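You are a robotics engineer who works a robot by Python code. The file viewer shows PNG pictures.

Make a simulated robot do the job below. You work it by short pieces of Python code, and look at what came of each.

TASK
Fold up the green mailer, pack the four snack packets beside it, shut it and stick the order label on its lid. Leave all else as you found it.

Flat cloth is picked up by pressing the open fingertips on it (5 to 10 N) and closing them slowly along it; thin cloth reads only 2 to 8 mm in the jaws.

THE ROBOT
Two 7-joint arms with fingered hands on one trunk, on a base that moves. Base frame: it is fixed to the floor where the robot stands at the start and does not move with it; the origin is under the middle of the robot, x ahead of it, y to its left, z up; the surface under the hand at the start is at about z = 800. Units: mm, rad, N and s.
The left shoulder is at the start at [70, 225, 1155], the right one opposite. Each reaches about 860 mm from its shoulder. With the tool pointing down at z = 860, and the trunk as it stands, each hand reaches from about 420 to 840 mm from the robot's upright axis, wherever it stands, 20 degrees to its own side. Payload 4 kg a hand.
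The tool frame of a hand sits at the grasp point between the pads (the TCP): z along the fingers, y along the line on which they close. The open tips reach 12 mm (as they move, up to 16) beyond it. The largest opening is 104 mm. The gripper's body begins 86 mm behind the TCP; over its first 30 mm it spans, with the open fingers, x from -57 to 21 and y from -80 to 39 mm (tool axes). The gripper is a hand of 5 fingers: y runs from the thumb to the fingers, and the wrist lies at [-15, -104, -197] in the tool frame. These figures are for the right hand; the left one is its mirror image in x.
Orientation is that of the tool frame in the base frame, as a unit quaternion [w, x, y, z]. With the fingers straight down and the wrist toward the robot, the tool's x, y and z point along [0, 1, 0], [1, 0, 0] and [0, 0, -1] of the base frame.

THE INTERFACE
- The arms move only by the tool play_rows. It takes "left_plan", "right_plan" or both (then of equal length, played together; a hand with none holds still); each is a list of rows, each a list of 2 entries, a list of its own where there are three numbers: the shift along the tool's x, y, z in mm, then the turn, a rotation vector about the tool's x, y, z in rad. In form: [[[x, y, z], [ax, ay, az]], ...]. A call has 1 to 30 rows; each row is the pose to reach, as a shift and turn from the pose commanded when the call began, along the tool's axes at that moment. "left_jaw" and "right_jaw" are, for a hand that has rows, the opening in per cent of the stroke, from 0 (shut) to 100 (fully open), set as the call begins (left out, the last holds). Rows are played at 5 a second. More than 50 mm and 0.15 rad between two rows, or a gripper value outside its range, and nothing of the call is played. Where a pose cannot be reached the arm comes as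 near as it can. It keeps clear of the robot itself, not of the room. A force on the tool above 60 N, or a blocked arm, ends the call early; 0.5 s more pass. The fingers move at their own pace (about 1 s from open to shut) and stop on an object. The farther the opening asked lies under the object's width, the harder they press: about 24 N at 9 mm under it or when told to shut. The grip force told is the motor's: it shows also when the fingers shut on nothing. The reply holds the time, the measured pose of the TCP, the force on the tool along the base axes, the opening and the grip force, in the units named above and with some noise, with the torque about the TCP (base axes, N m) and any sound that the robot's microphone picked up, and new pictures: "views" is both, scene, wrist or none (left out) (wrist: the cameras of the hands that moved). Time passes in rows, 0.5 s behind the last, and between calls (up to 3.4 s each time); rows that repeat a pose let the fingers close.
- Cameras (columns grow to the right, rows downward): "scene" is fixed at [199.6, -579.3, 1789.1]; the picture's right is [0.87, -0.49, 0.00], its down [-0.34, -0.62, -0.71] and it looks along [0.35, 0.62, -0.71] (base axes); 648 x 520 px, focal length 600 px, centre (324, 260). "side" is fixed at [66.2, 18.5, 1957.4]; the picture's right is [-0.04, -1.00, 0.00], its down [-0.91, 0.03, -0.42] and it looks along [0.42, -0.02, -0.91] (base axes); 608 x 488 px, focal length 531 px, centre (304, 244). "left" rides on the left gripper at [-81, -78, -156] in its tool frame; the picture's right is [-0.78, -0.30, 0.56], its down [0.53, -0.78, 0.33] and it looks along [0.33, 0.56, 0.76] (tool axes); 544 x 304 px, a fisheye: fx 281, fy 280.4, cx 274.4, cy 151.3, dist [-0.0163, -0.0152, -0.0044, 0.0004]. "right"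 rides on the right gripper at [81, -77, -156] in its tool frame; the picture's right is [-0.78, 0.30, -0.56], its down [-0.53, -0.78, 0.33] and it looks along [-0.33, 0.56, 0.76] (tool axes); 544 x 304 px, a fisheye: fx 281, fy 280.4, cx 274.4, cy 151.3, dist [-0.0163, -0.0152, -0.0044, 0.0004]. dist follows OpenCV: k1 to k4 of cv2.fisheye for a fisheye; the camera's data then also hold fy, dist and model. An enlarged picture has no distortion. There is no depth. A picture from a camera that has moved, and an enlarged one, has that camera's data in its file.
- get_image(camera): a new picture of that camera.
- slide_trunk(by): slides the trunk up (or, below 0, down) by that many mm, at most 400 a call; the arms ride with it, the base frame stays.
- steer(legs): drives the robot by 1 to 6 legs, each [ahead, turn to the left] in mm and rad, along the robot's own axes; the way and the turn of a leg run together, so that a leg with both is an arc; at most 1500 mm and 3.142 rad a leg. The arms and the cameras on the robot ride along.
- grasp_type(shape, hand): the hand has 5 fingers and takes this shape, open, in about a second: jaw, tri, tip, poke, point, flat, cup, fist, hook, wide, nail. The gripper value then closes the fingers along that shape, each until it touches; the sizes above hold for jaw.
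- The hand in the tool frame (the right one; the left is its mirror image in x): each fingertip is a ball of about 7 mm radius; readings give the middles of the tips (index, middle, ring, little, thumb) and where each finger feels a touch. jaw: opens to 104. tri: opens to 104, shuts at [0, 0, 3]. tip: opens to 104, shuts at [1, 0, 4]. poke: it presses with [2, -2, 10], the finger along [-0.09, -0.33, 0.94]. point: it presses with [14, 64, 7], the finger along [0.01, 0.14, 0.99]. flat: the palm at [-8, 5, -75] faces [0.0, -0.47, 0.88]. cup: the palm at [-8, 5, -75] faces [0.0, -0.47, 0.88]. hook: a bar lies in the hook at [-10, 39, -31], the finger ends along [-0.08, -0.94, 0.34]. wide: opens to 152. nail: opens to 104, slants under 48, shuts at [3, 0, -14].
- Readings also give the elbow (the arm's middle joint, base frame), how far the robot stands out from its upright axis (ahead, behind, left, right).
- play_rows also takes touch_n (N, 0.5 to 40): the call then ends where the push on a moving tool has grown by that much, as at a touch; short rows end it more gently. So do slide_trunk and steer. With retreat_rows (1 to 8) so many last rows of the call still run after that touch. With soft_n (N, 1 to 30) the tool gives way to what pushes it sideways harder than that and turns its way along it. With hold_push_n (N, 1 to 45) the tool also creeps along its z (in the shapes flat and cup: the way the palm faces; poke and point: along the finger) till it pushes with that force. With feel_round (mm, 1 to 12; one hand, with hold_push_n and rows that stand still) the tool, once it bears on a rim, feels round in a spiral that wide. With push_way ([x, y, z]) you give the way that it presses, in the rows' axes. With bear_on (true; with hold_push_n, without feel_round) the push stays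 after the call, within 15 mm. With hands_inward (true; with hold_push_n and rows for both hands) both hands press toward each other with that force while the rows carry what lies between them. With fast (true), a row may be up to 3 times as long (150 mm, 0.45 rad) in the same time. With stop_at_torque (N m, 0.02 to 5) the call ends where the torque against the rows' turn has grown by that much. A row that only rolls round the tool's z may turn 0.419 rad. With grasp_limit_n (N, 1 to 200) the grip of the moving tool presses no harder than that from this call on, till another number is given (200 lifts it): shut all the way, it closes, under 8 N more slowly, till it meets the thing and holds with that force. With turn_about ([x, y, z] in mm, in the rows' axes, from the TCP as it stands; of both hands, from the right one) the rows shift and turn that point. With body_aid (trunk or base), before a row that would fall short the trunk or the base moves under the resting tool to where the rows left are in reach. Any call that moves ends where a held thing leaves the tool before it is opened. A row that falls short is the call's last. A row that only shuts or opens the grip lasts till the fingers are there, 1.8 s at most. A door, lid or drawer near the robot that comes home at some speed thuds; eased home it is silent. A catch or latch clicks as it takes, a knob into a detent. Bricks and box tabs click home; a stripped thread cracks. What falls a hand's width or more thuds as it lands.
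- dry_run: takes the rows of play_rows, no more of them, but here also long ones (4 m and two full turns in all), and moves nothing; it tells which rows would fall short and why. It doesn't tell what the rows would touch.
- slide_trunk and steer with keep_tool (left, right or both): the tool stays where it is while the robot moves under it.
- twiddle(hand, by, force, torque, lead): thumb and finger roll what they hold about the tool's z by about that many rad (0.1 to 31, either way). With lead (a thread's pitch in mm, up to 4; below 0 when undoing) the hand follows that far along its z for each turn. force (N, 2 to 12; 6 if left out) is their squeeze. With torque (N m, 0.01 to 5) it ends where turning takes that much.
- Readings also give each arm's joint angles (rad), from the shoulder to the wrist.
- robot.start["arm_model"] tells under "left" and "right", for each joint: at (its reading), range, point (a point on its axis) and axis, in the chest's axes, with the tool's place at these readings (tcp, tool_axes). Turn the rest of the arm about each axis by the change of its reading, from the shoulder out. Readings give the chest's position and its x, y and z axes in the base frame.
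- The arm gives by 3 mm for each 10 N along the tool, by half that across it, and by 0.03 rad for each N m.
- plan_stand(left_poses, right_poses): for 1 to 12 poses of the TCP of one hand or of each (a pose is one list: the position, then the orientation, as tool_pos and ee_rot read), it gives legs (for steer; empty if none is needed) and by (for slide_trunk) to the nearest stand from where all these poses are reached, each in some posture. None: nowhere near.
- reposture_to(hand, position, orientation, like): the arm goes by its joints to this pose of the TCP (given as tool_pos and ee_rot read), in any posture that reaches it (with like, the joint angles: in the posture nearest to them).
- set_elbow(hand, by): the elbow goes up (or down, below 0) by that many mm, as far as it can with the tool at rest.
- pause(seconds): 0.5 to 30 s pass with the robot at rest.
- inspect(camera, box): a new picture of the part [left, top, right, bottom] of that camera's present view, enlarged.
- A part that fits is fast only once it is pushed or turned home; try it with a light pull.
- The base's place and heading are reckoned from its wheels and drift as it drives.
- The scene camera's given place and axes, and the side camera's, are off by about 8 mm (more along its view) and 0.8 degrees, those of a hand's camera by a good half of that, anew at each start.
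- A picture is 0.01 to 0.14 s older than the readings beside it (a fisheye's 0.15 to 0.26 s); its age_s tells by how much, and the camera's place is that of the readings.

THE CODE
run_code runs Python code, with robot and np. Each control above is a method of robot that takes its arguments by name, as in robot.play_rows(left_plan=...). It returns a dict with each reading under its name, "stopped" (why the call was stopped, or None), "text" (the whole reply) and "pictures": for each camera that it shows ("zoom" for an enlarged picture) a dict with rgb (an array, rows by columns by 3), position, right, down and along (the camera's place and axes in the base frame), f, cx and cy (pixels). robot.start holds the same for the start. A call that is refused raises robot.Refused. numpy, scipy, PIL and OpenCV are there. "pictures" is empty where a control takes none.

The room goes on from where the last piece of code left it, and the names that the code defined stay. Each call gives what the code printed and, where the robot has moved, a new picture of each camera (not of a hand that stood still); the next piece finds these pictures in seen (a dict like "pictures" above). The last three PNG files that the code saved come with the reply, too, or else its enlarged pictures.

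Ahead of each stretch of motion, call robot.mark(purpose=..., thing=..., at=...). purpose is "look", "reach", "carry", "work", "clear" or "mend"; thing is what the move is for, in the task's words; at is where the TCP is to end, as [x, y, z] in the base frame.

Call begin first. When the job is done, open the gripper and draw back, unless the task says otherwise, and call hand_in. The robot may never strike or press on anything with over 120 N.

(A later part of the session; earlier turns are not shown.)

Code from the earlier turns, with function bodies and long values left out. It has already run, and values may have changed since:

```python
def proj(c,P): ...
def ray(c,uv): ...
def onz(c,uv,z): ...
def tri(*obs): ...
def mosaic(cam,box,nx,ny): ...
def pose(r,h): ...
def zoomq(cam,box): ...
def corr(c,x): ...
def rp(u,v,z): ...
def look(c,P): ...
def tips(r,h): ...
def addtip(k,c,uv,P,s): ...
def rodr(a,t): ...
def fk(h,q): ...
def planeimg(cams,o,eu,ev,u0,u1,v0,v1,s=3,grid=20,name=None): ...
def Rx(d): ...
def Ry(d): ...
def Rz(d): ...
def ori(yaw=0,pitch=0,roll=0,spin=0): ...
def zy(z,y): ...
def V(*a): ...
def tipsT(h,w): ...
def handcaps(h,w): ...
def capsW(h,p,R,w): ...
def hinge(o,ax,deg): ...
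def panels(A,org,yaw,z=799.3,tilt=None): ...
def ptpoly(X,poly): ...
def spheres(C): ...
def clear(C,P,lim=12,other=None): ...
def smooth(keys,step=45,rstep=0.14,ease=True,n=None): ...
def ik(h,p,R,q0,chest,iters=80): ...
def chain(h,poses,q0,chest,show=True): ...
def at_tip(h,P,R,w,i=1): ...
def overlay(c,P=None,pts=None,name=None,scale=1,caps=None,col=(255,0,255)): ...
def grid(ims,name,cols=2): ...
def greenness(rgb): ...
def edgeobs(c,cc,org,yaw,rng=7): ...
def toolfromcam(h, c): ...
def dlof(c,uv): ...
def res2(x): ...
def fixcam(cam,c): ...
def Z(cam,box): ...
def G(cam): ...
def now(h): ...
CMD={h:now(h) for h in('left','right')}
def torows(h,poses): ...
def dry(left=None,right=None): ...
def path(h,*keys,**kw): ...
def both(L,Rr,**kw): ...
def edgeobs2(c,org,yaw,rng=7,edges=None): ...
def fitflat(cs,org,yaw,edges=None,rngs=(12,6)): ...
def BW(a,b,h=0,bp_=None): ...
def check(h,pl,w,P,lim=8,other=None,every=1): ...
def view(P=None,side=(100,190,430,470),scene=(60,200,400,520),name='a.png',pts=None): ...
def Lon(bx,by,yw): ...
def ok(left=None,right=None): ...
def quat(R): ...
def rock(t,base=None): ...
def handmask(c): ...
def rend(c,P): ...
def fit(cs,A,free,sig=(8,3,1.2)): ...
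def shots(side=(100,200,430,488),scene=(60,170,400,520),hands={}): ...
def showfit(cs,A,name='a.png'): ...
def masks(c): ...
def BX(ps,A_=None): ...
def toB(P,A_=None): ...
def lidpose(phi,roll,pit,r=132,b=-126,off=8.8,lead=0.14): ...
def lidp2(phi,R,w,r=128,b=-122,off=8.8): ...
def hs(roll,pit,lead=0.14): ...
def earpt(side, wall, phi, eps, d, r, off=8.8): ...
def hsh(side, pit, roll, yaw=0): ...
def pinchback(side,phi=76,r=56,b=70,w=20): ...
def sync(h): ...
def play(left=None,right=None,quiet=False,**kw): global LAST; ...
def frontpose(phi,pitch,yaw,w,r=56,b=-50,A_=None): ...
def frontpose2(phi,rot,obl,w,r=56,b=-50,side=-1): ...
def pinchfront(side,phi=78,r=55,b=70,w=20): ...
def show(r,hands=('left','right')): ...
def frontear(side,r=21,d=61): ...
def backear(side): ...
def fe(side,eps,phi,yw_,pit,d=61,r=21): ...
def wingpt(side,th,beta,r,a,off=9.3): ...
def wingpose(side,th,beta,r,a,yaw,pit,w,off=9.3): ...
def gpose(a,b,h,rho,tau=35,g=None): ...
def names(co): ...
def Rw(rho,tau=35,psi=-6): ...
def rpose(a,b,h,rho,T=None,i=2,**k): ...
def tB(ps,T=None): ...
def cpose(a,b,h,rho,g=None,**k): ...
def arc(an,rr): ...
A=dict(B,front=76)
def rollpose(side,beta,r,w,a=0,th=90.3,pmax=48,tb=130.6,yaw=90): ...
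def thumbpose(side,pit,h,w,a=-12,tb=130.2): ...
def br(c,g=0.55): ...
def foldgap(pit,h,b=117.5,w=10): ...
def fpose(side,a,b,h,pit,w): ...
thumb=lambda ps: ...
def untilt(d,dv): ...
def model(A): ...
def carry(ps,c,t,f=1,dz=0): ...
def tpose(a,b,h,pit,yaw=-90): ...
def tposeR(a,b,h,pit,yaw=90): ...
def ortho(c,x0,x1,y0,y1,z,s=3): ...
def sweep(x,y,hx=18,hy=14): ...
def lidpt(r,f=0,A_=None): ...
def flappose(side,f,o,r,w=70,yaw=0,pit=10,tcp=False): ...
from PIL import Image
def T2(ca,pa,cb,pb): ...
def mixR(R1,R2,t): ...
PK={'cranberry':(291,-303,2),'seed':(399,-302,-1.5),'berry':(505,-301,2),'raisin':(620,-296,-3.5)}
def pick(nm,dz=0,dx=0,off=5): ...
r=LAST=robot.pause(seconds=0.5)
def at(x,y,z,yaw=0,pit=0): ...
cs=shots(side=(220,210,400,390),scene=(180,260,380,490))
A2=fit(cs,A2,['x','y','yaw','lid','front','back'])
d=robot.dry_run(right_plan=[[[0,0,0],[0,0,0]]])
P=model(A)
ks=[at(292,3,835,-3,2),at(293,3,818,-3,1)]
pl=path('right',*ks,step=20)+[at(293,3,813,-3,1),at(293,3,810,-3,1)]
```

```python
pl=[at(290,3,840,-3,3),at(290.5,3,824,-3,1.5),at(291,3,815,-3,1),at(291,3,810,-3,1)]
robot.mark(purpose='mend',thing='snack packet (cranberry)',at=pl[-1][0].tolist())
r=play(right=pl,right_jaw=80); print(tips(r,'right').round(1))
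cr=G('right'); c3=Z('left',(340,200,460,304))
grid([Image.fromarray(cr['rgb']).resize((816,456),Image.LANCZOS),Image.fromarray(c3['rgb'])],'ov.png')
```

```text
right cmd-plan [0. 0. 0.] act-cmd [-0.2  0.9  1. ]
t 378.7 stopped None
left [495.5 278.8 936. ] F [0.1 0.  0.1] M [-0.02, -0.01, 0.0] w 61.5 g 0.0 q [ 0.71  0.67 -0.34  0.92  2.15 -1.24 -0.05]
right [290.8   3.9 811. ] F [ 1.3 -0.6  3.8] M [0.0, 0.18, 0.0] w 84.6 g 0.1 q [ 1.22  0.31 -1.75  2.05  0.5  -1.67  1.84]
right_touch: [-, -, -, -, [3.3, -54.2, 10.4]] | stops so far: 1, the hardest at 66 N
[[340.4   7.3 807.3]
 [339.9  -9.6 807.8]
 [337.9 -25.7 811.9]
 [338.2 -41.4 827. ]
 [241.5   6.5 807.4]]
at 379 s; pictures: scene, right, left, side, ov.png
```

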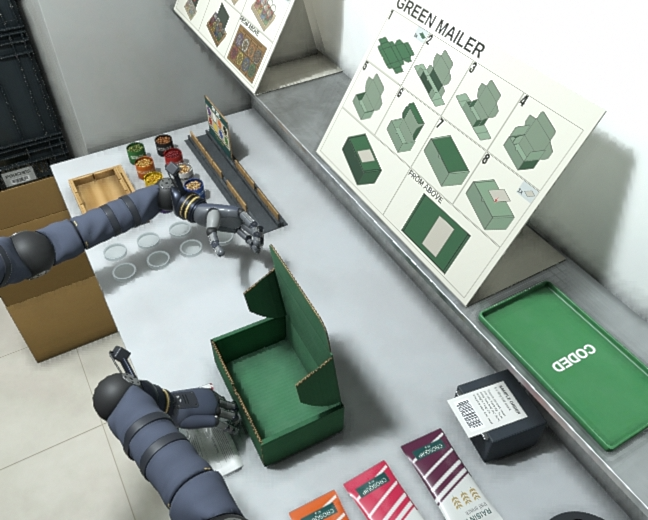

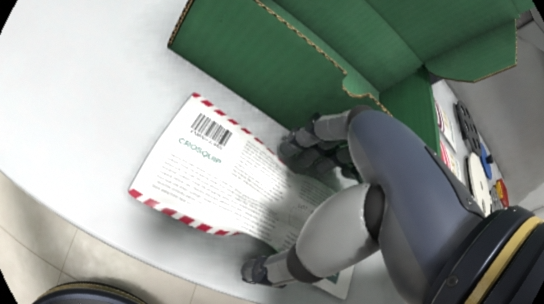

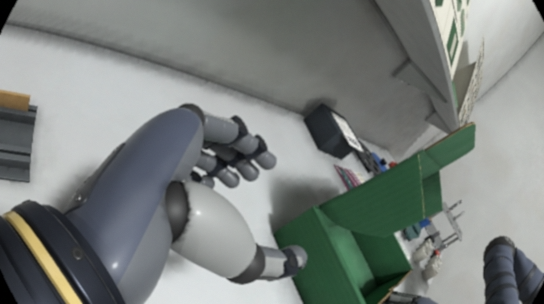

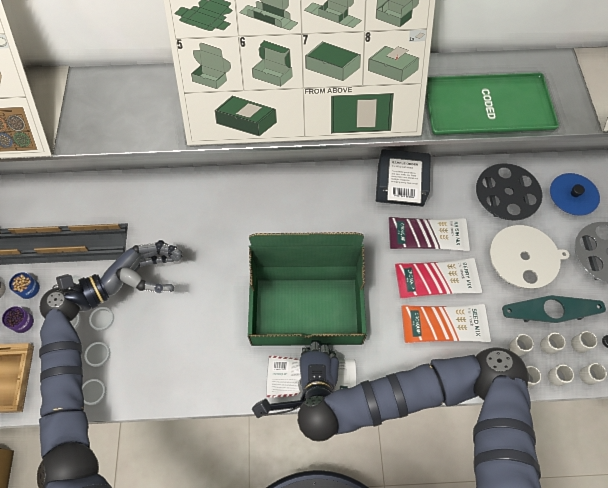

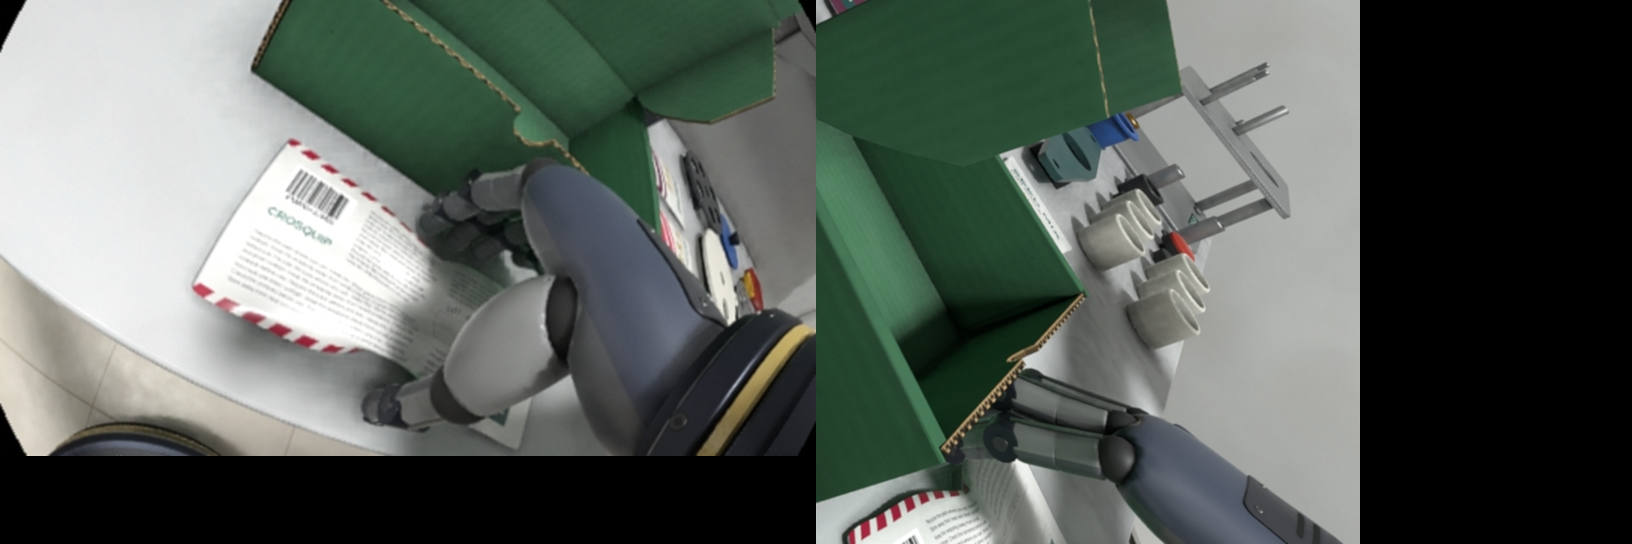

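```python
k=at(291,3,810,-3,0)
r=play(right=[k]*6,right_jaw=0,grasp_limit_n=16); print(tips(r,'right').round(1))
```

```text
right cmd-plan [0. 0. 0.] act-cmd [1.1 2.  1.9]
t 380.4 stopped None
left [495.5 278.8 935.9] F [ 0.1  0.1 -0.7] M [0.01, -0.03, -0.01] w 61.5 g 0.1 q [ 0.71  0.67 -0.34  0.92  2.15 -1.24 -0.05]
right [292.1   5.  811.9] F [ 0.4 -0.4  4.4] M [0.03, -0.04, 0.04] w 52.4 g 0.0 q [ 1.22  0.32 -1.75  2.05  0.52 -1.66  1.84]
left_mean force: [0.1, 0.16, -0.03] | right_mean force: [0.67, 0.11, 3.55] | right_touch: [[9.7, 33.3, 12.6], -, -, -, [3.7, -41.2, 12.6]] | stops so far: 1, the hardest at 66 N
[[323.9   9.3 808.8]
 [321.6  -7.3 808.4]
 [318.6 -23.7 811.4]
 [312.7 -38.6 824.3]
 [256.4   7.8 809.2]]
at 380 s; pictures: scene, right, side
```

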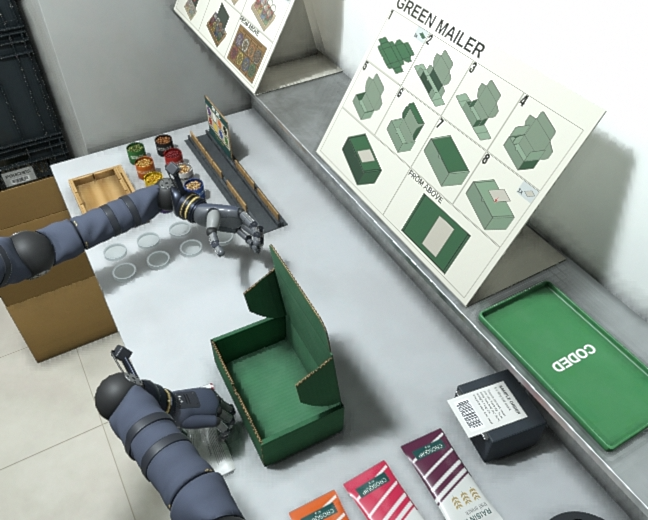

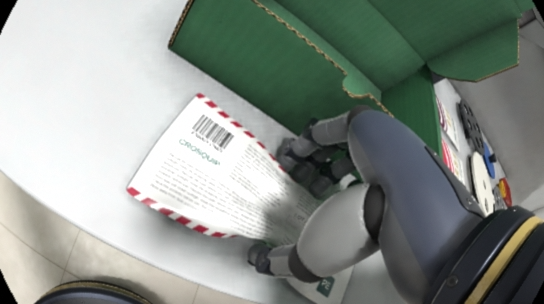

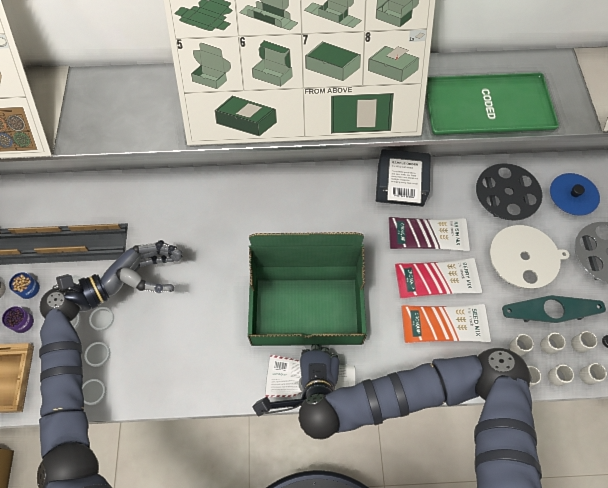

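```python
d=robot.dry_run(right_plan=[[[0,0,0],[0,0,0]]]); print(d['text'][:500])
c2=Z('right',(150,150,400,304)); c3=Z('left',(370,250,450,304))
grid([Image.fromarray(c2['rgb']),Image.fromarray(c3['rgb'])],'ov.png')
```

```text
every row is in reach
right fingertips at the last pose, as now bent (base frame): [[295.0, 5.0, 806.0], [292.0, -7.0, 805.0], [289.0, -24.0, 809.0], [291.0, -40.0, 822.0], [279.0, 5.0, 806.0]]
at 383 s; pictures: scene, right, side, ov.png
```

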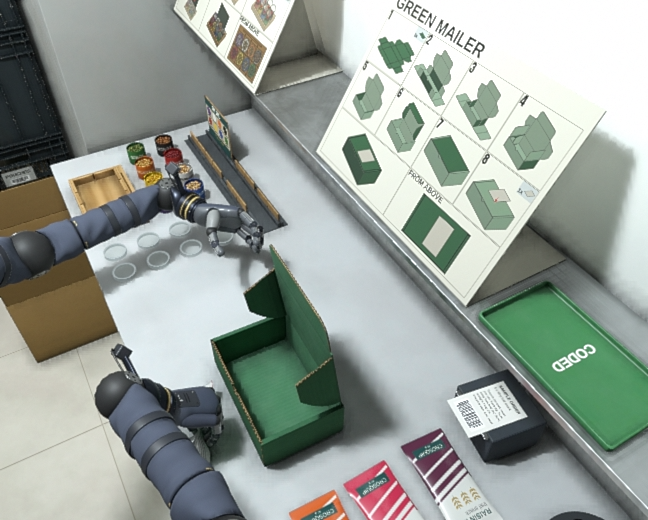

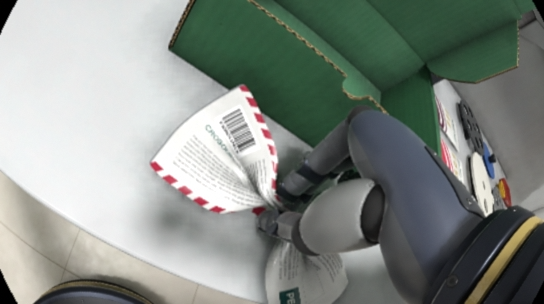

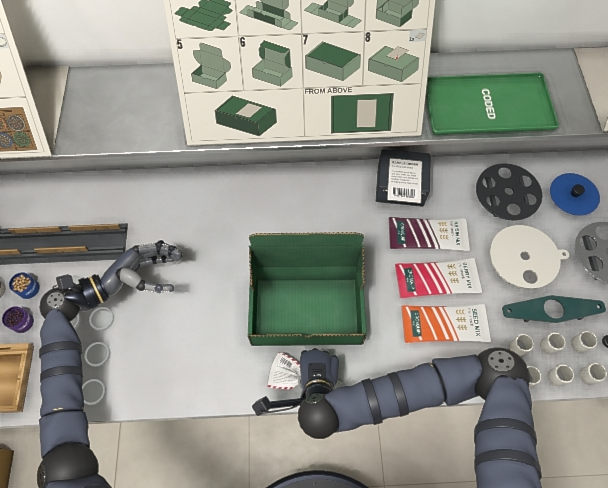

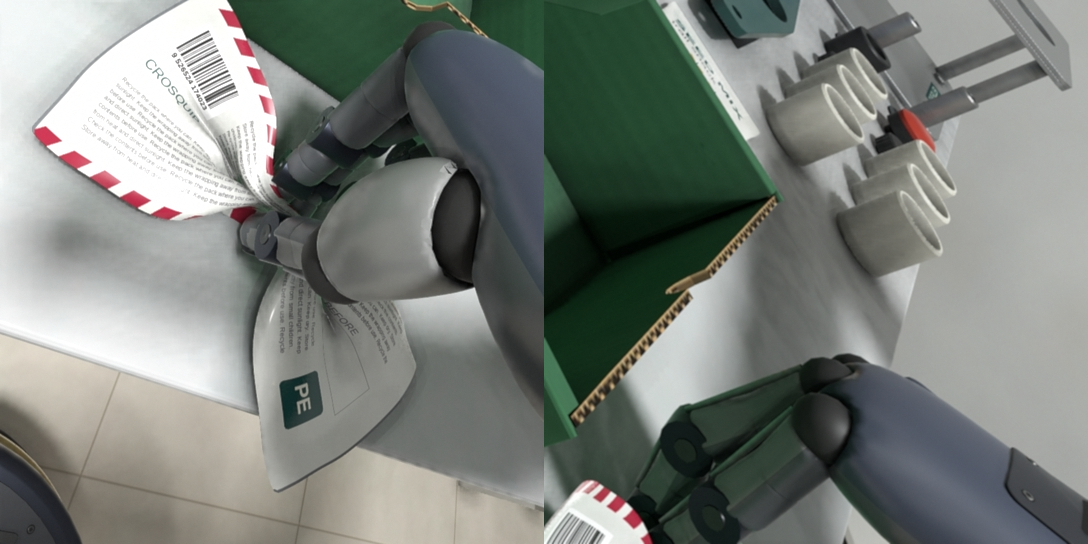

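```python
ks=[at(292,3,850,-3,0),at(305,3,915,-3,0),BX((V(-80,3,136),ori(0,0))),BX((V(5,3,128),ori(0,0)))]
pl=path('right',*ks,step=30)
check('right',pl,4,P,lim=14)
if ok(right=pl):
    robot.mark(purpose='carry',thing='snack packet (cranberry)',at=BX((V(10,3,18),ori()))[0].tolist())
    r=play(right=pl); print(tips(r,'right').round(1))
    cs=shots(side=(220,210,400,390),scene=(180,260,380,490))
```

```text
8 [446.   5. 930.] ['lid:m1 9', 'tuck:palm 13']
9 rows: in reach
right cmd-plan [0. 0. 0.] act-cmd [1.22 1.74 2.4 ]
t 385.8 stopped None
left [495.7 279.  935.8] F [ 0.3 -0.2  0.5] M [-0.01, 0.0, 0.03] w 61.5 g 0.1 q [ 0.71  0.68 -0.34  0.93  2.15 -1.24 -0.05]
right [447.5   7.  932.1] F [-0.4  0.3 -1.1] M [0.01, 0.05, -0.02] w 0.0 g 16.5 q [ 1.45  0.29 -1.5   1.64  0.83 -1.49  1.39]
stops so far: 1, the hardest at 66 N
[[452.6   9.4 927.2]
 [448.3  -2.9 928.8]
 [445.8 -19.4 932.4]
 [448.5 -35.7 944.1]
 [435.    9.7 928. ]]
at 386 s; pictures: scene, right, side, 1293_zoom.png, 1294_zoom.png
```

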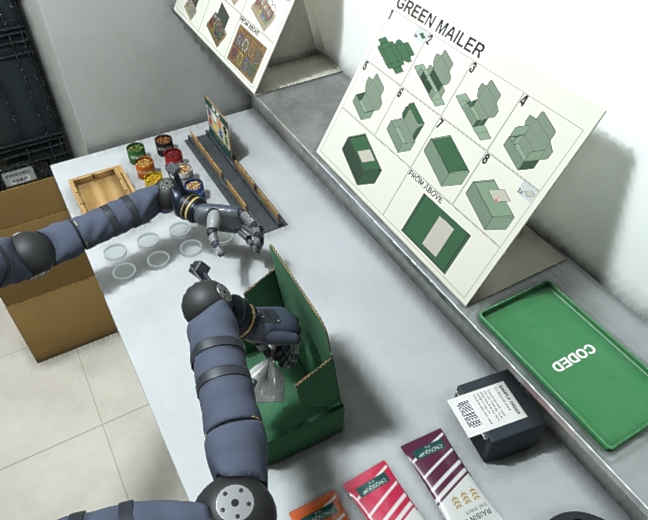

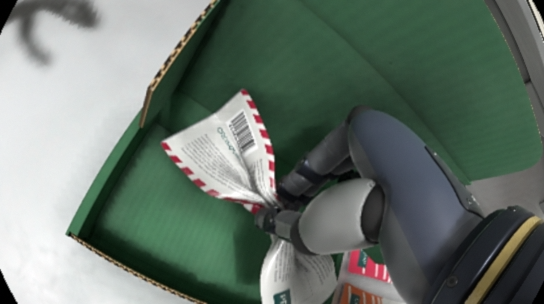

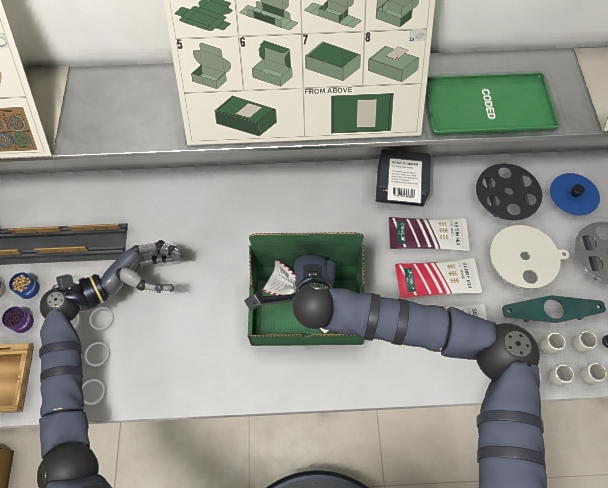

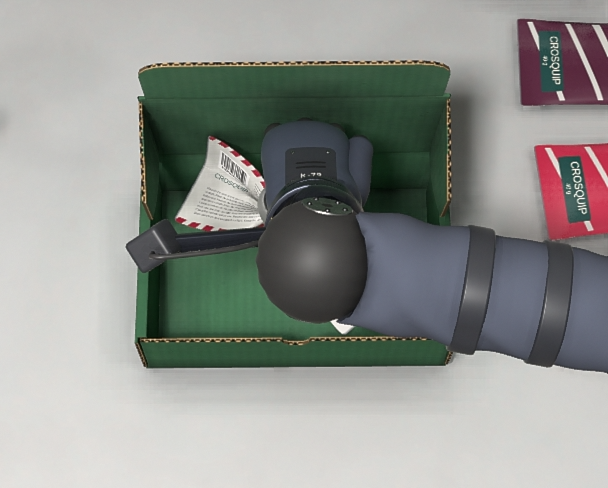

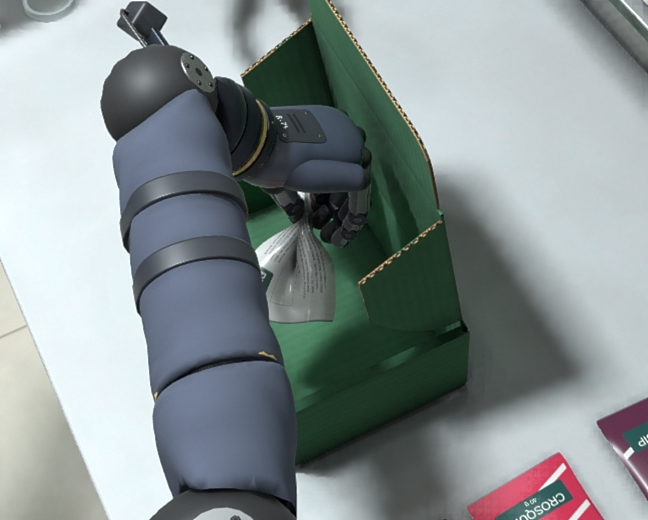

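```python
cr=G('right'); cl=Z('left',(310,170,450,304)); p,R=pose(LAST,'right')
for pa,pb in [((245,89),(209,136)),((161,142),(175,219))]:
    x,e=tri((cr,pa),(cs[0],pb)); print(toB(x).round(1),(R.T@(x-p)).round(1),e)
for z in (870,885,900,915):
    print(z,toB(onz(cs[0],(345,334),z)).round(0),toB(onz(cs[1],(334,320),z)).round(0))
Image.fromarray(cl['rgb']).save('ov.png')
```

```text
[ 62.3  65.9 142.5] [ 60.8  56.3 -12.4] [0.62 0.62]
[  3.   92.1 123.7] [87.4 -2.8  6.4] [0.53 0.53]
870 [-71. -37.  68.] [ -9. -56.  68.]
885 [-75. -36.  83.] [-12. -65.  83.]
900 [-79. -36.  98.] [-15. -74.  98.]
915 [-84. -35. 113.] [-19. -82. 113.]
at 390 s; pictures: ov.png
```

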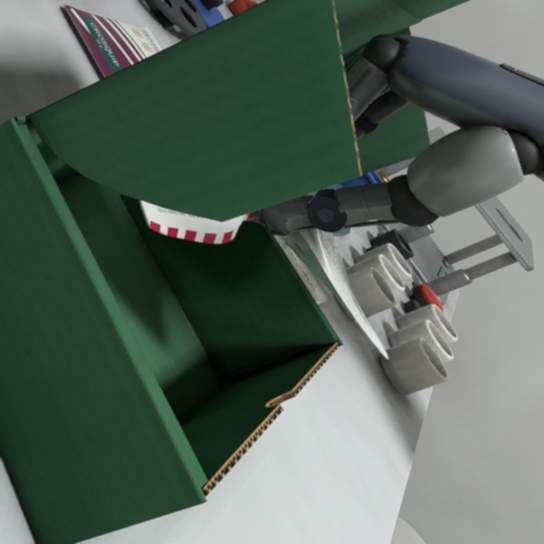

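```python
ks=[BX((V(6,-6,100),ori(14,0))),BX((V(8,-14,60),ori(25,0))),BX((V(9,-4,35),ori(26,0))),BX((V(9,5,18),ori(24,0)))]
pl=path('right',*ks,step=24,rstep=0.12)
check('right',pl,4,P,lim=14)
g=all(not [x for x in clear(capsW('right',p,R,4),P,6) if not x.startswith(('base','table'))] for p,R in pl)
if ok(right=pl) and g:
    r=play(right=pl); print(tips(r,'right').round(1))
    cs=shots(side=(220,210,400,390),scene=(180,260,380,490))
```

```text
0 [446.   2. 923.] ['lid:m1 9']
1 [447.  -2. 909.] ['lid:palm 7']
2 [448.  -8. 884.] ['lid:palm 5']
3 [449. -11. 855.] ['lid:palm 4']
4 [450.  -1. 834.] ['lid:palm 7']
5 [450.   7. 820.] ['base:m3 6', 'lid:palm 10', 'table:m3 8']
6 rows: in reach
at 393 s; pictures: scene, side
```

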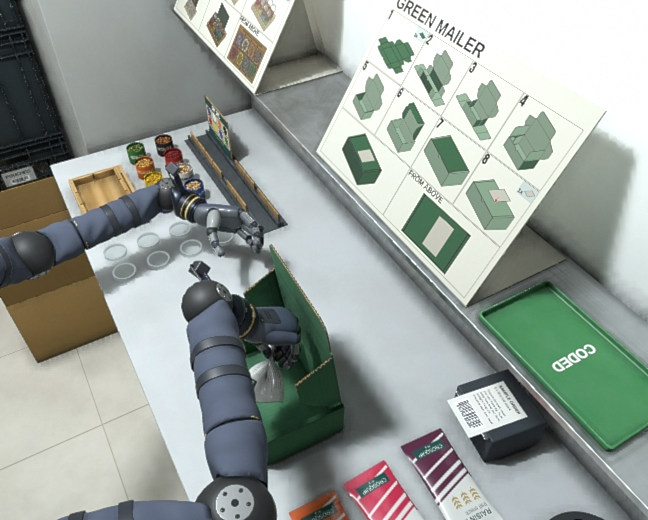

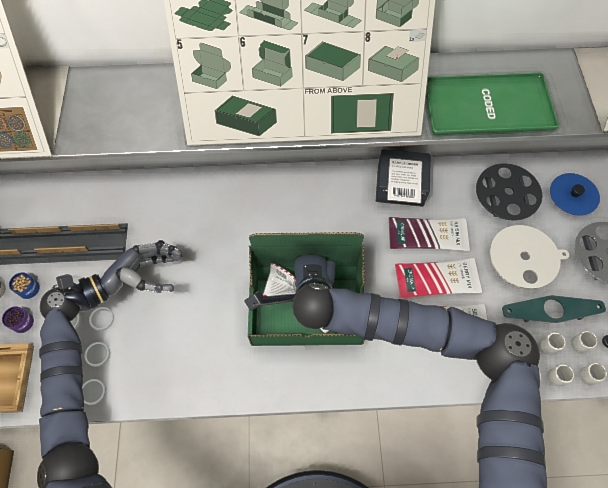

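```python
def safe(h,pl,w,P,lim=6,skip=('base','table')):
    bad=[]
    for i,(p,R) in enumerate(pl):
        ww=w[i] if hasattr(w,'__len__') else w
        o=[x for x in clear(capsW(h,p,R,ww),P,lim) if not x.startswith(skip)]
        if o: bad.append((i,o))
    if bad: print('NOT CLEAR',bad)
    return not bad
ks=[BX((V(4,-6,100),ori(14,4))),BX((V(6,-14,60),ori(25,6))),BX((V(7,-4,35),ori(26,5))),BX((V(7,5,18),ori(24,3)))]
pl=path('right',*ks,step=24,rstep=0.12)
if ok(right=pl) and safe('right',pl,4,P,9):
    r=play(right=pl); print(tips(r,'right').round(1))
    cs=shots(side=(220,210,400,390),scene=(180,260,380,490))
```

```text
7 rows: in reach
right cmd-plan [0. 0. 0.] act-cmd [-0.45 -1.08  0.5 ]
t 398.6 stopped None
left [495.4 278.7 936. ] F [ 0.6 -0.8 -0.1] M [-0.03, 0.03, 0.01] w 61.5 g 0.0 q [ 0.71  0.68 -0.34  0.93  2.15 -1.24 -0.05]
right [447.9   6.1 820.2] F [-0.8 -1.4  4.2] M [0.04, 0.01, -0.01] w 0.0 g 16.1 q [ 1.27  0.39 -1.62  1.62  0.67 -1.02  1.09]
stops so far: 1, the hardest at 66 N
[[454.2   8.7 814.4]
 [449.8  -4.3 817. ]
 [457.1 -18.7 820.3]
 [465.6 -32.8 832.2]
 [437.7  14.4 817.5]]
at 399 s; pictures: scene, right, side, 1302_zoom.png, 1303_zoom.png
```

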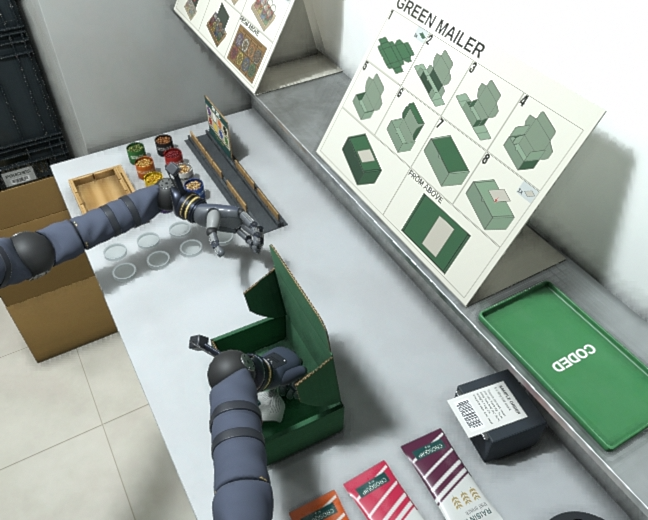

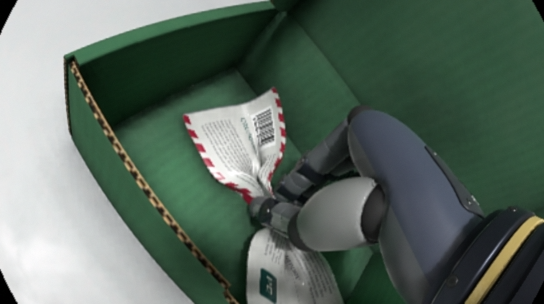

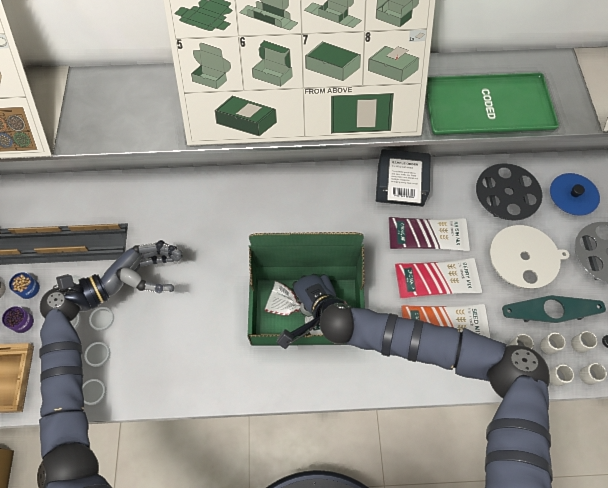

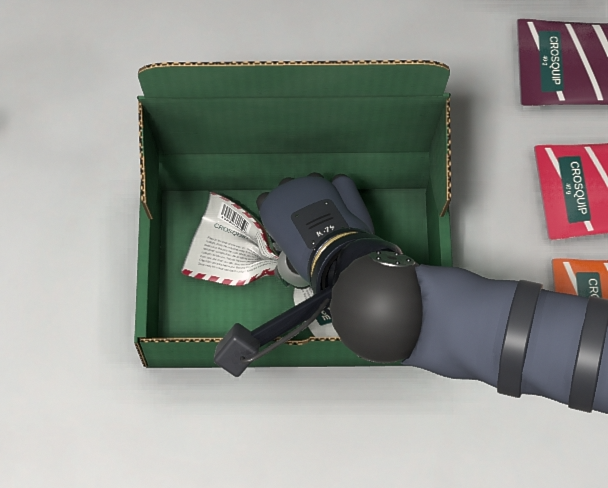

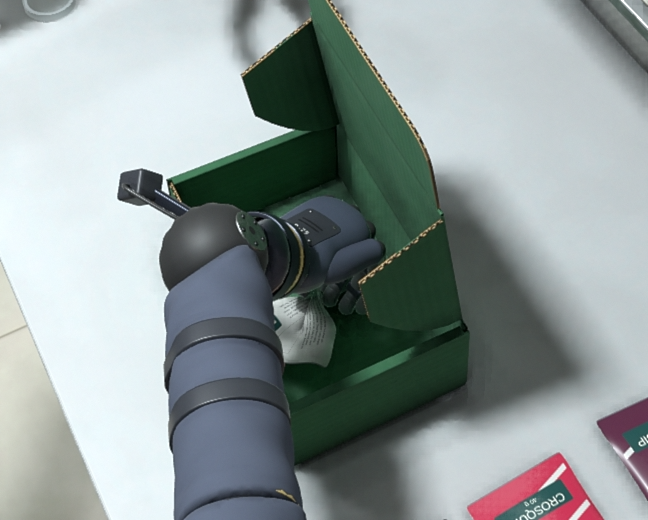

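```python
pl=[BX((V(6,5,19),ori(24,3))),BX((V(3,5,20),ori(21,3))),BX((V(0,5,22),ori(17,3))),BX((V(-2,5,28),ori(13,3)))]
pl+=smooth([pl[-1],BX((V(-6,4,60),ori(8,4))),BX((V(-25,0,105),ori(3,4))),BX((V(-70,-30,118),ori(0,2)))],step=32)
check('right',pl,74,P,lim=12)
if ok(right=pl) and safe('right',pl,[20,45]+[74]*30,P,5):
    robot.mark(purpose='clear',thing='snack packet (cranberry)',at=pl[-1][0].tolist())
    r=play(right=pl,right_jaw=71)
    cs=shots(side=(220,210,400,390),scene=(180,260,380,490))
```

```text
0 [447.   7. 821.] ['base:t3 6', 'back:l3 7', 'table:t3 8']
1 [444.   7. 822.] ['base:t3 7', 'back:l3 11', 'table:t3 9']
2 [441.   7. 824.] ['base:t3 9', 'table:t3 11']
9 rows: in reach
right cmd-plan [0. 0. 0.] act-cmd [3.33 0.15 1.1 ]
t 404.6 stopped None
left [495.8 278.9 935.7] F [-0.3  0.   0. ] M [0.0, -0.02, 0.02] w 61.5 g 0.0 q [ 0.71  0.68 -0.34  0.93  2.15 -1.24 -0.05]
right [373.4 -24.7 920.8] F [0.  0.4 0.4] M [0.01, -0.02, -0.02] w 73.2 g 0.0 q [ 1.38  0.42 -1.5   2.    0.72 -1.64  1.55]
stops so far: 1, the hardest at 66 N
at 405 s; pictures: scene, right, side, 1307_zoom.png, 1308_zoom.png
```

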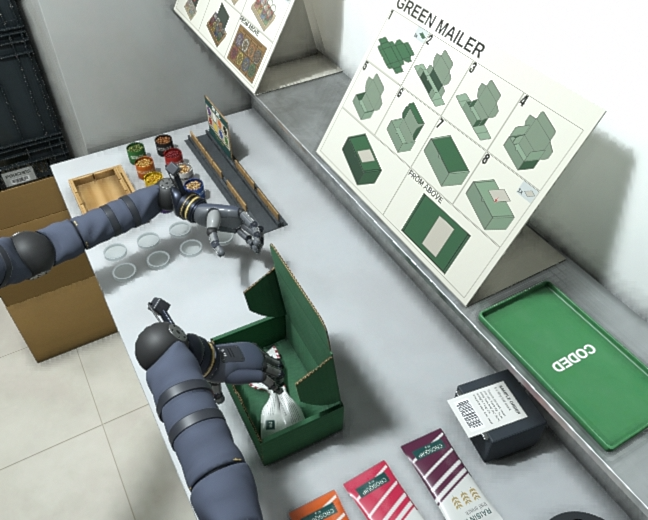

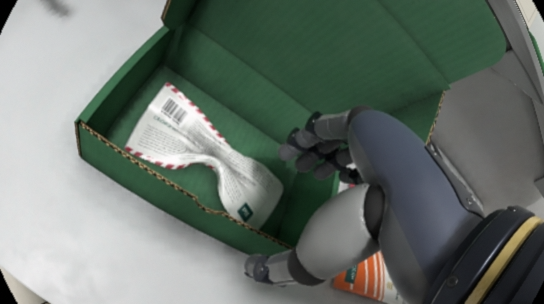

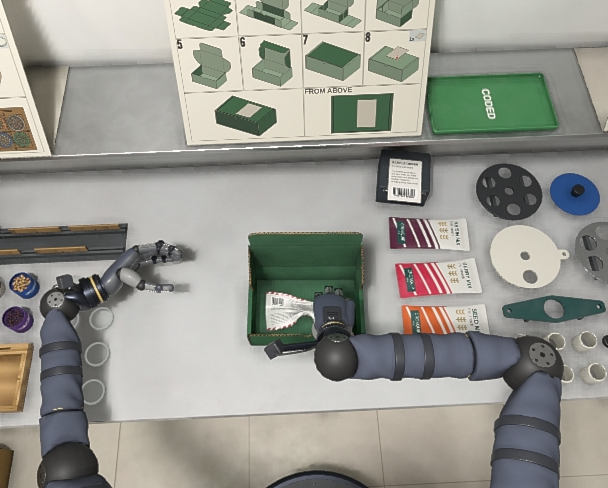

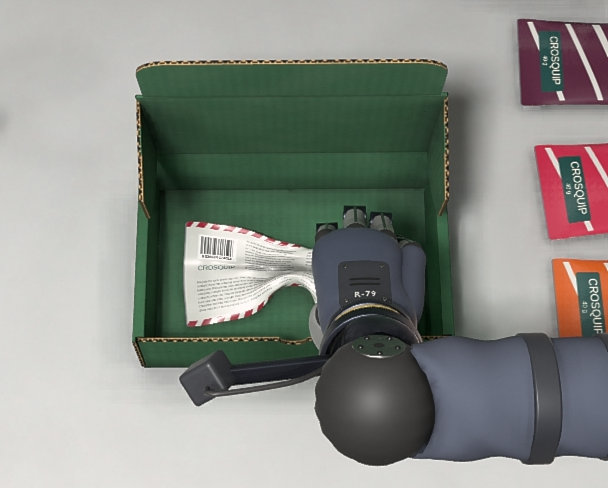

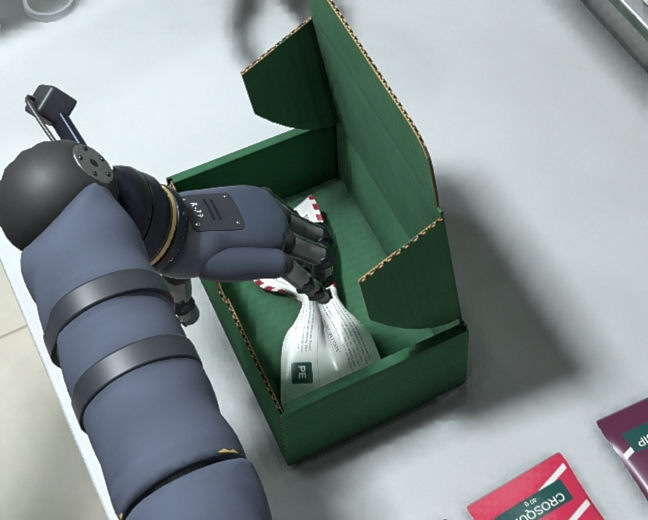

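```python
cs=shots(side=(220,210,400,390),scene=(180,260,380,490))
A2=fit(cs,A,['x','y','yaw','lid'],sig=(3,1.2)); A.update(A2); P=model(A)
def pick(nm,dz=0,dx=-6,off=3):
    x,y,t=PK[nm]; return (V(x,y,810+dz)+Rz(t)@V(dx,off,0),ori(t,0))
ks=[at(342,-70,920,-2),at(342,-150,915,-2),at(372,-255,878,-2),pick('seed',30),pick('seed',8)]
pl=path('right',*ks,step=40)+[pick('seed',2),pick('seed',0)]
check('right',pl,104,P,lim=14)
if ok(right=pl) and safe('right',pl,104,P,8):
    robot.mark(purpose='reach',thing='snack packet (seed mix)',at=pl[-1][0].tolist())
    r=play(right=pl,right_jaw=100); print(tips(r,'right').round(1))
    cs=shots(side=(220,210,400,390),scene=(200,300,350,470))
```

```text
{'x': 441.0, 'y': 3.9, 'yaw': -2.4, 'lid': 8.9} cost 964
9 [ 393. -299.  818.] ['table:m3 7']
10 [ 393. -299.  812.] ['table:m3 1']
11 [ 393. -299.  810.] ['table:m3 -1']
12 rows: in reach
right cmd-plan [0. 0. 0.] act-cmd [ 1.22 -0.96  1.  ]
t 407.3 stopped None
left [495.3 279.  935.9] F [1.1 0.6 0.2] M [0.0, 0.01, 0.0] w 61.5 g 0.0 q [ 0.71  0.67 -0.34  0.93  2.15 -1.24 -0.05]
right [ 394.3 -299.8  811. ] F [-1.3  0.   3.5] M [0.0, -0.19, 0.0] w 101.0 g 0.0 q [ 1.14  1.15 -1.53  1.95  0.67 -0.95  1.14]
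right_touch: [-, [-9.0, 61.0, 11.4], -, -, -] | stops so far: 1, the hardest at 66 N
[[ 452.9 -295.7  808.4]
 [ 452.9 -313.   807.4]
 [ 452.4 -329.2  811.5]
 [ 449.9 -343.9  830.5]
 [ 335.2 -298.6  808.5]]
at 407 s; pictures: scene, right, side, 1311_zoom.png, 1314_zoom.png, 1315_zoom.png
```

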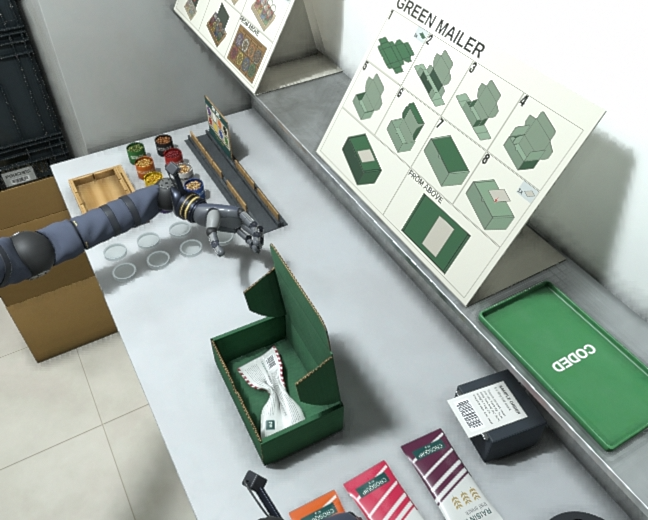

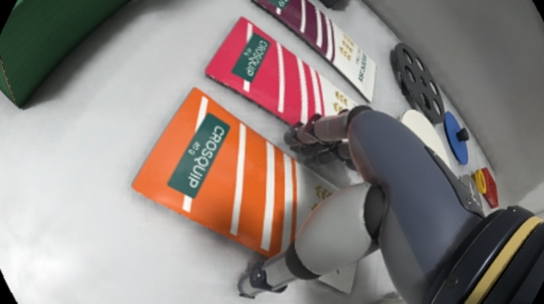

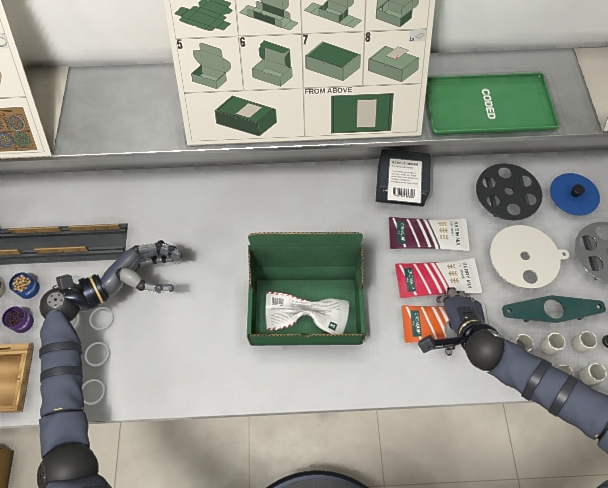

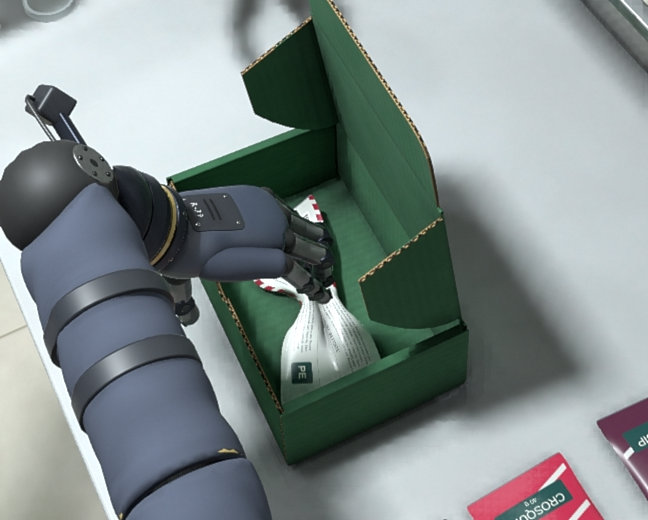

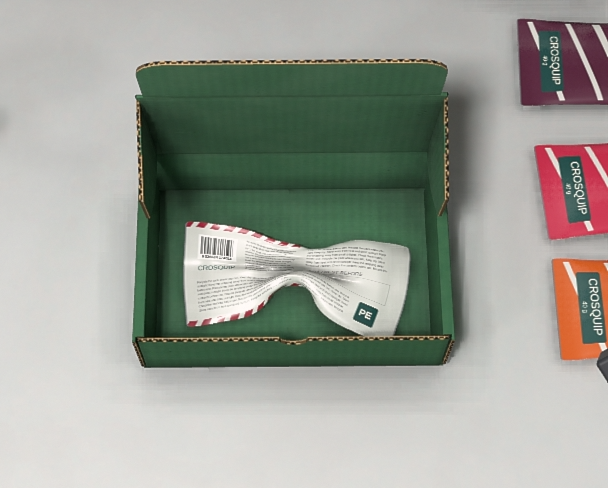

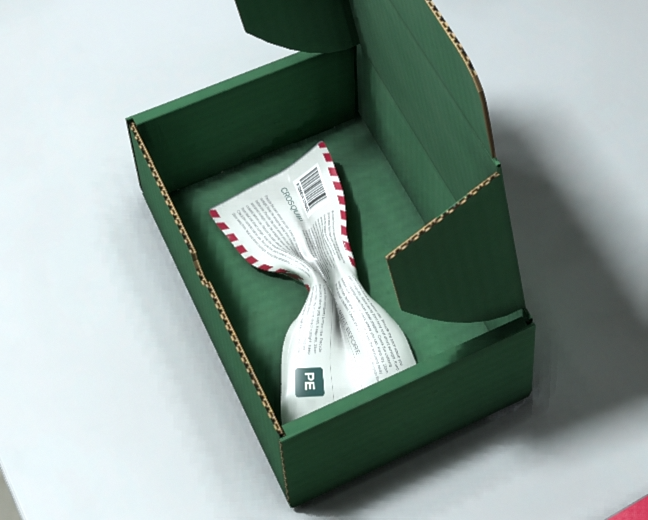

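```python
for px in [(185,222),(187,326),(410,244),(393,337)]: print(px,toB(onz(cs[0],px,811)).round(0))
k=pick('seed',0,dx=-4)
r=play(right=[k]*8,right_jaw=0,grasp_limit_n=16); print(tips(r,'right').round(1))
```

```text
(185, 222) [41. 92.  9.]
(187, 326) [-48.  87.   9.]
(410, 244) [ 22. -96.   9.]
(393, 337) [-57. -80.   9.]
right cmd-plan [0. 0. 0.] act-cmd [ 0.22 -0.8   1.4 ]
t 409.4 stopped None
left [495.4 278.9 935.8] F [-0.7 -0.1 -0.3] M [-0.03, 0.04, -0.01] w 61.5 g 0.2 q [ 0.71  0.67 -0.34  0.93  2.15 -1.24 -0.05]
right [ 395.3 -299.7  811.4] F [ 0.9 -0.1  3.2] M [0.06, -0.06, -0.02] w 53.1 g 0.1 q [ 1.14  1.15 -1.53  1.94  0.67 -0.95  1.13]
left_mean force: [-0.14, 0.01, 0.06] | right_mean force: [1.09, 0.19, 3.73] | right_touch: [[10.7, 34.6, 11.5], -, -, -, [2.9, -39.8, 12.5]] | stops so far: 1, the hardest at 66 N
[[ 427.8 -294.8  807.1]
 [ 427.4 -310.8  807.7]
 [ 422.3 -327.9  811.1]
 [ 420.7 -342.9  823.8]
 [ 359.  -298.6  808.1]]
at 409 s; pictures: scene, right, side
```

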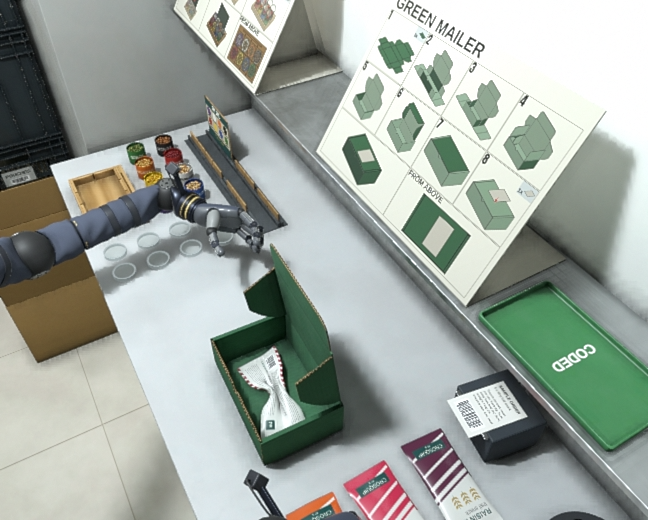

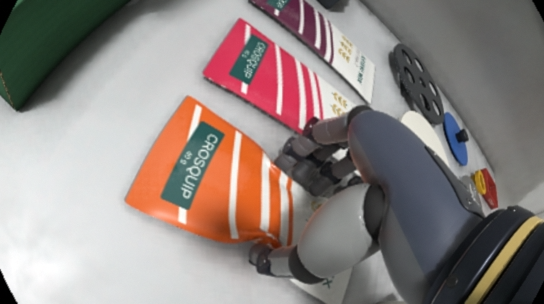

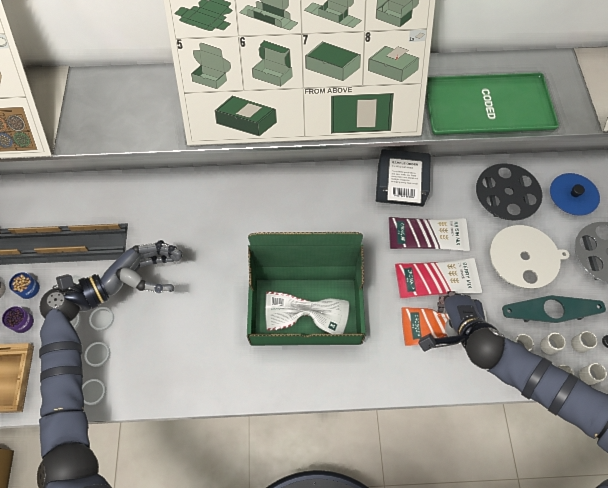

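```python
d=robot.dry_run(right_plan=[[[0,0,0],[0,0,0]]]); print(d['text'][:500])
c2=Z('right',(110,60,410,304)); c3=Z('side',(380,280,520,380))
grid([Image.fromarray(c2['rgb']),Image.fromarray(c3['rgb'])],'ov.png')
```

```text
every row is in reach
right fingertips at the last pose, as now bent (base frame): [[400.0, -293.0, 805.0], [399.0, -310.0, 806.0], [395.0, -327.0, 809.0], [395.0, -341.0, 822.0], [384.0, -299.0, 807.0]]
at 413 s; pictures: scene, right, side, ov.png
```

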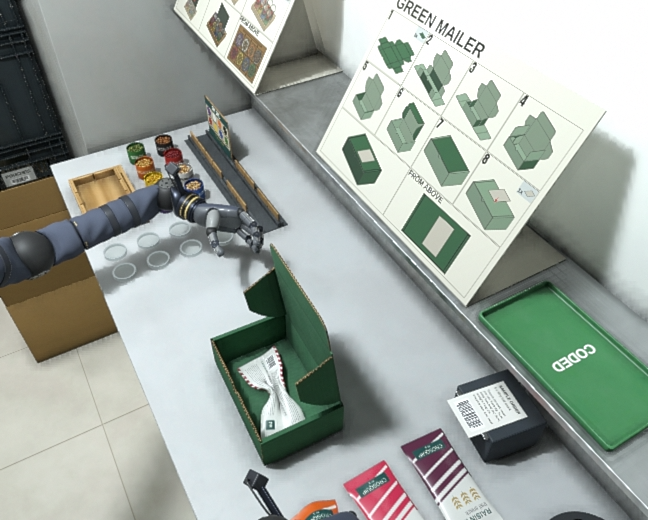

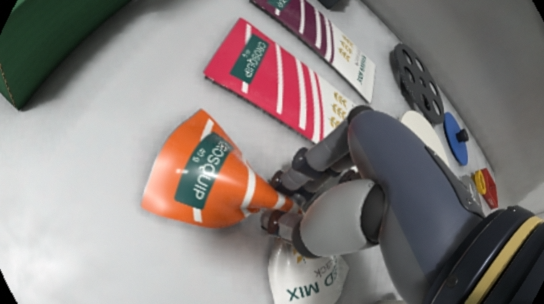

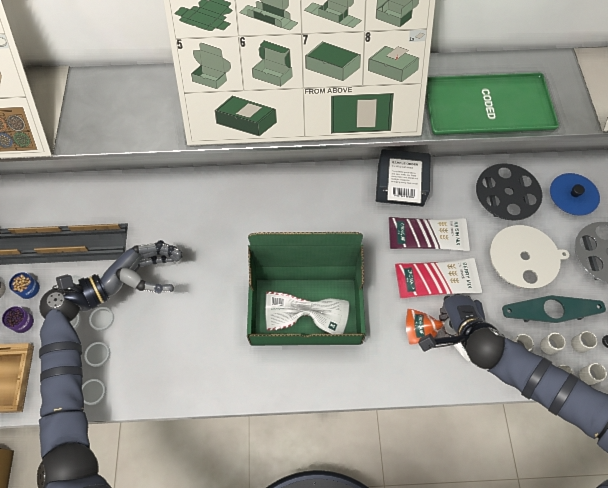

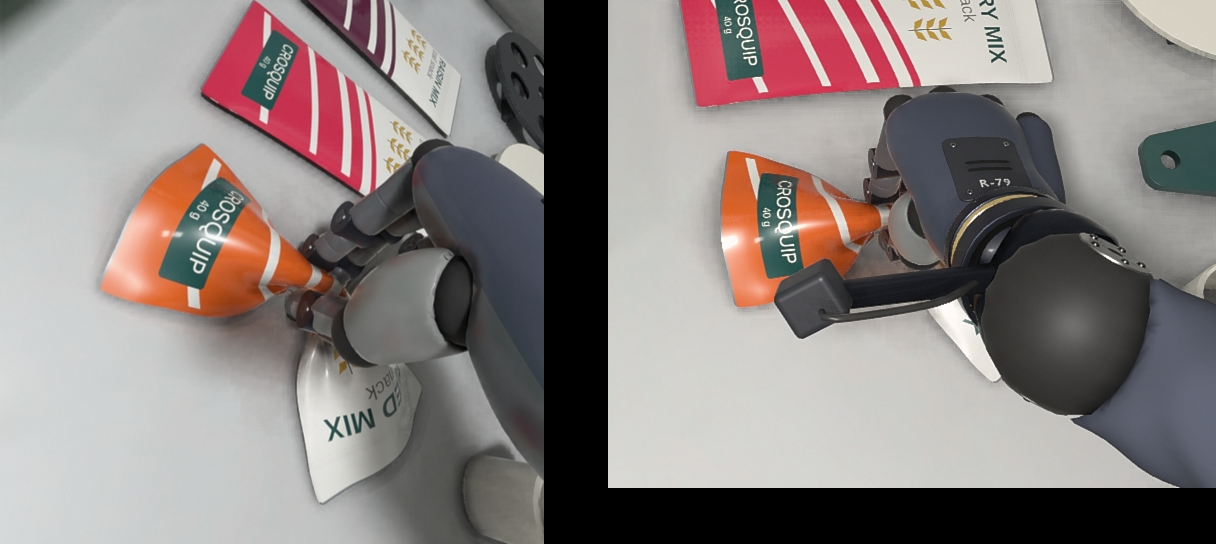

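```python
p0,R0p=CMD['right']
ks=[(p0+V(-3,2,40),R0p),at(372,-255,918,2),BX((V(-80,-150,142),ori(8,0))),BX((V(-80,-55,143),ori(12,2))),BX((V(-50,0,140),ori(14,4))),BX((V(2,0,128),ori(16,6)))]
pl=path('right',*ks,step=36)
check('right',pl,4,P,lim=14)
if ok(right=pl) and safe('right',pl,4,P,9):
    robot.mark(purpose='carry',thing='snack packet (seed mix)',at=BX((V(14,3,34),ori()))[0].tolist())
    r=play(right=pl); print(tips(r,'right').round(1))
    cs=shots(side=(220,210,400,390),scene=(180,260,380,490))
```

```text
14 [443.   4. 930.] ['lid:palm 13', 'tuck:palm 14']
15 rows: in reach
right cmd-plan [0. 0. 0.] act-cmd [ 0.85 -0.54 -0.6 ]
t 416.7 stopped None
left [495.5 278.7 935.9] F [-0.5  0.1  0.1] M [-0.01, 0.02, 0.02] w 61.5 g 0.1 q [ 0.71  0.68 -0.34  0.93  2.15 -1.24 -0.05]
right [443.9   3.3 929.1] F [ 0.7  0.  -0.6] M [0.0, -0.06, 0.0] w 0.1 g 15.7 q [ 1.42  0.41 -1.51  1.77  0.74 -1.29  1.21]
stops so far: 1, the hardest at 66 N
[[448.8  10.9 924.7]
 [447.   -6.7 926.2]
 [450.6 -23.8 928.3]
 [453.7 -37.4 941.3]
 [433.4   2.4 924.8]]
at 417 s; pictures: scene, right, side, 1325_zoom.png, 1326_zoom.png
```

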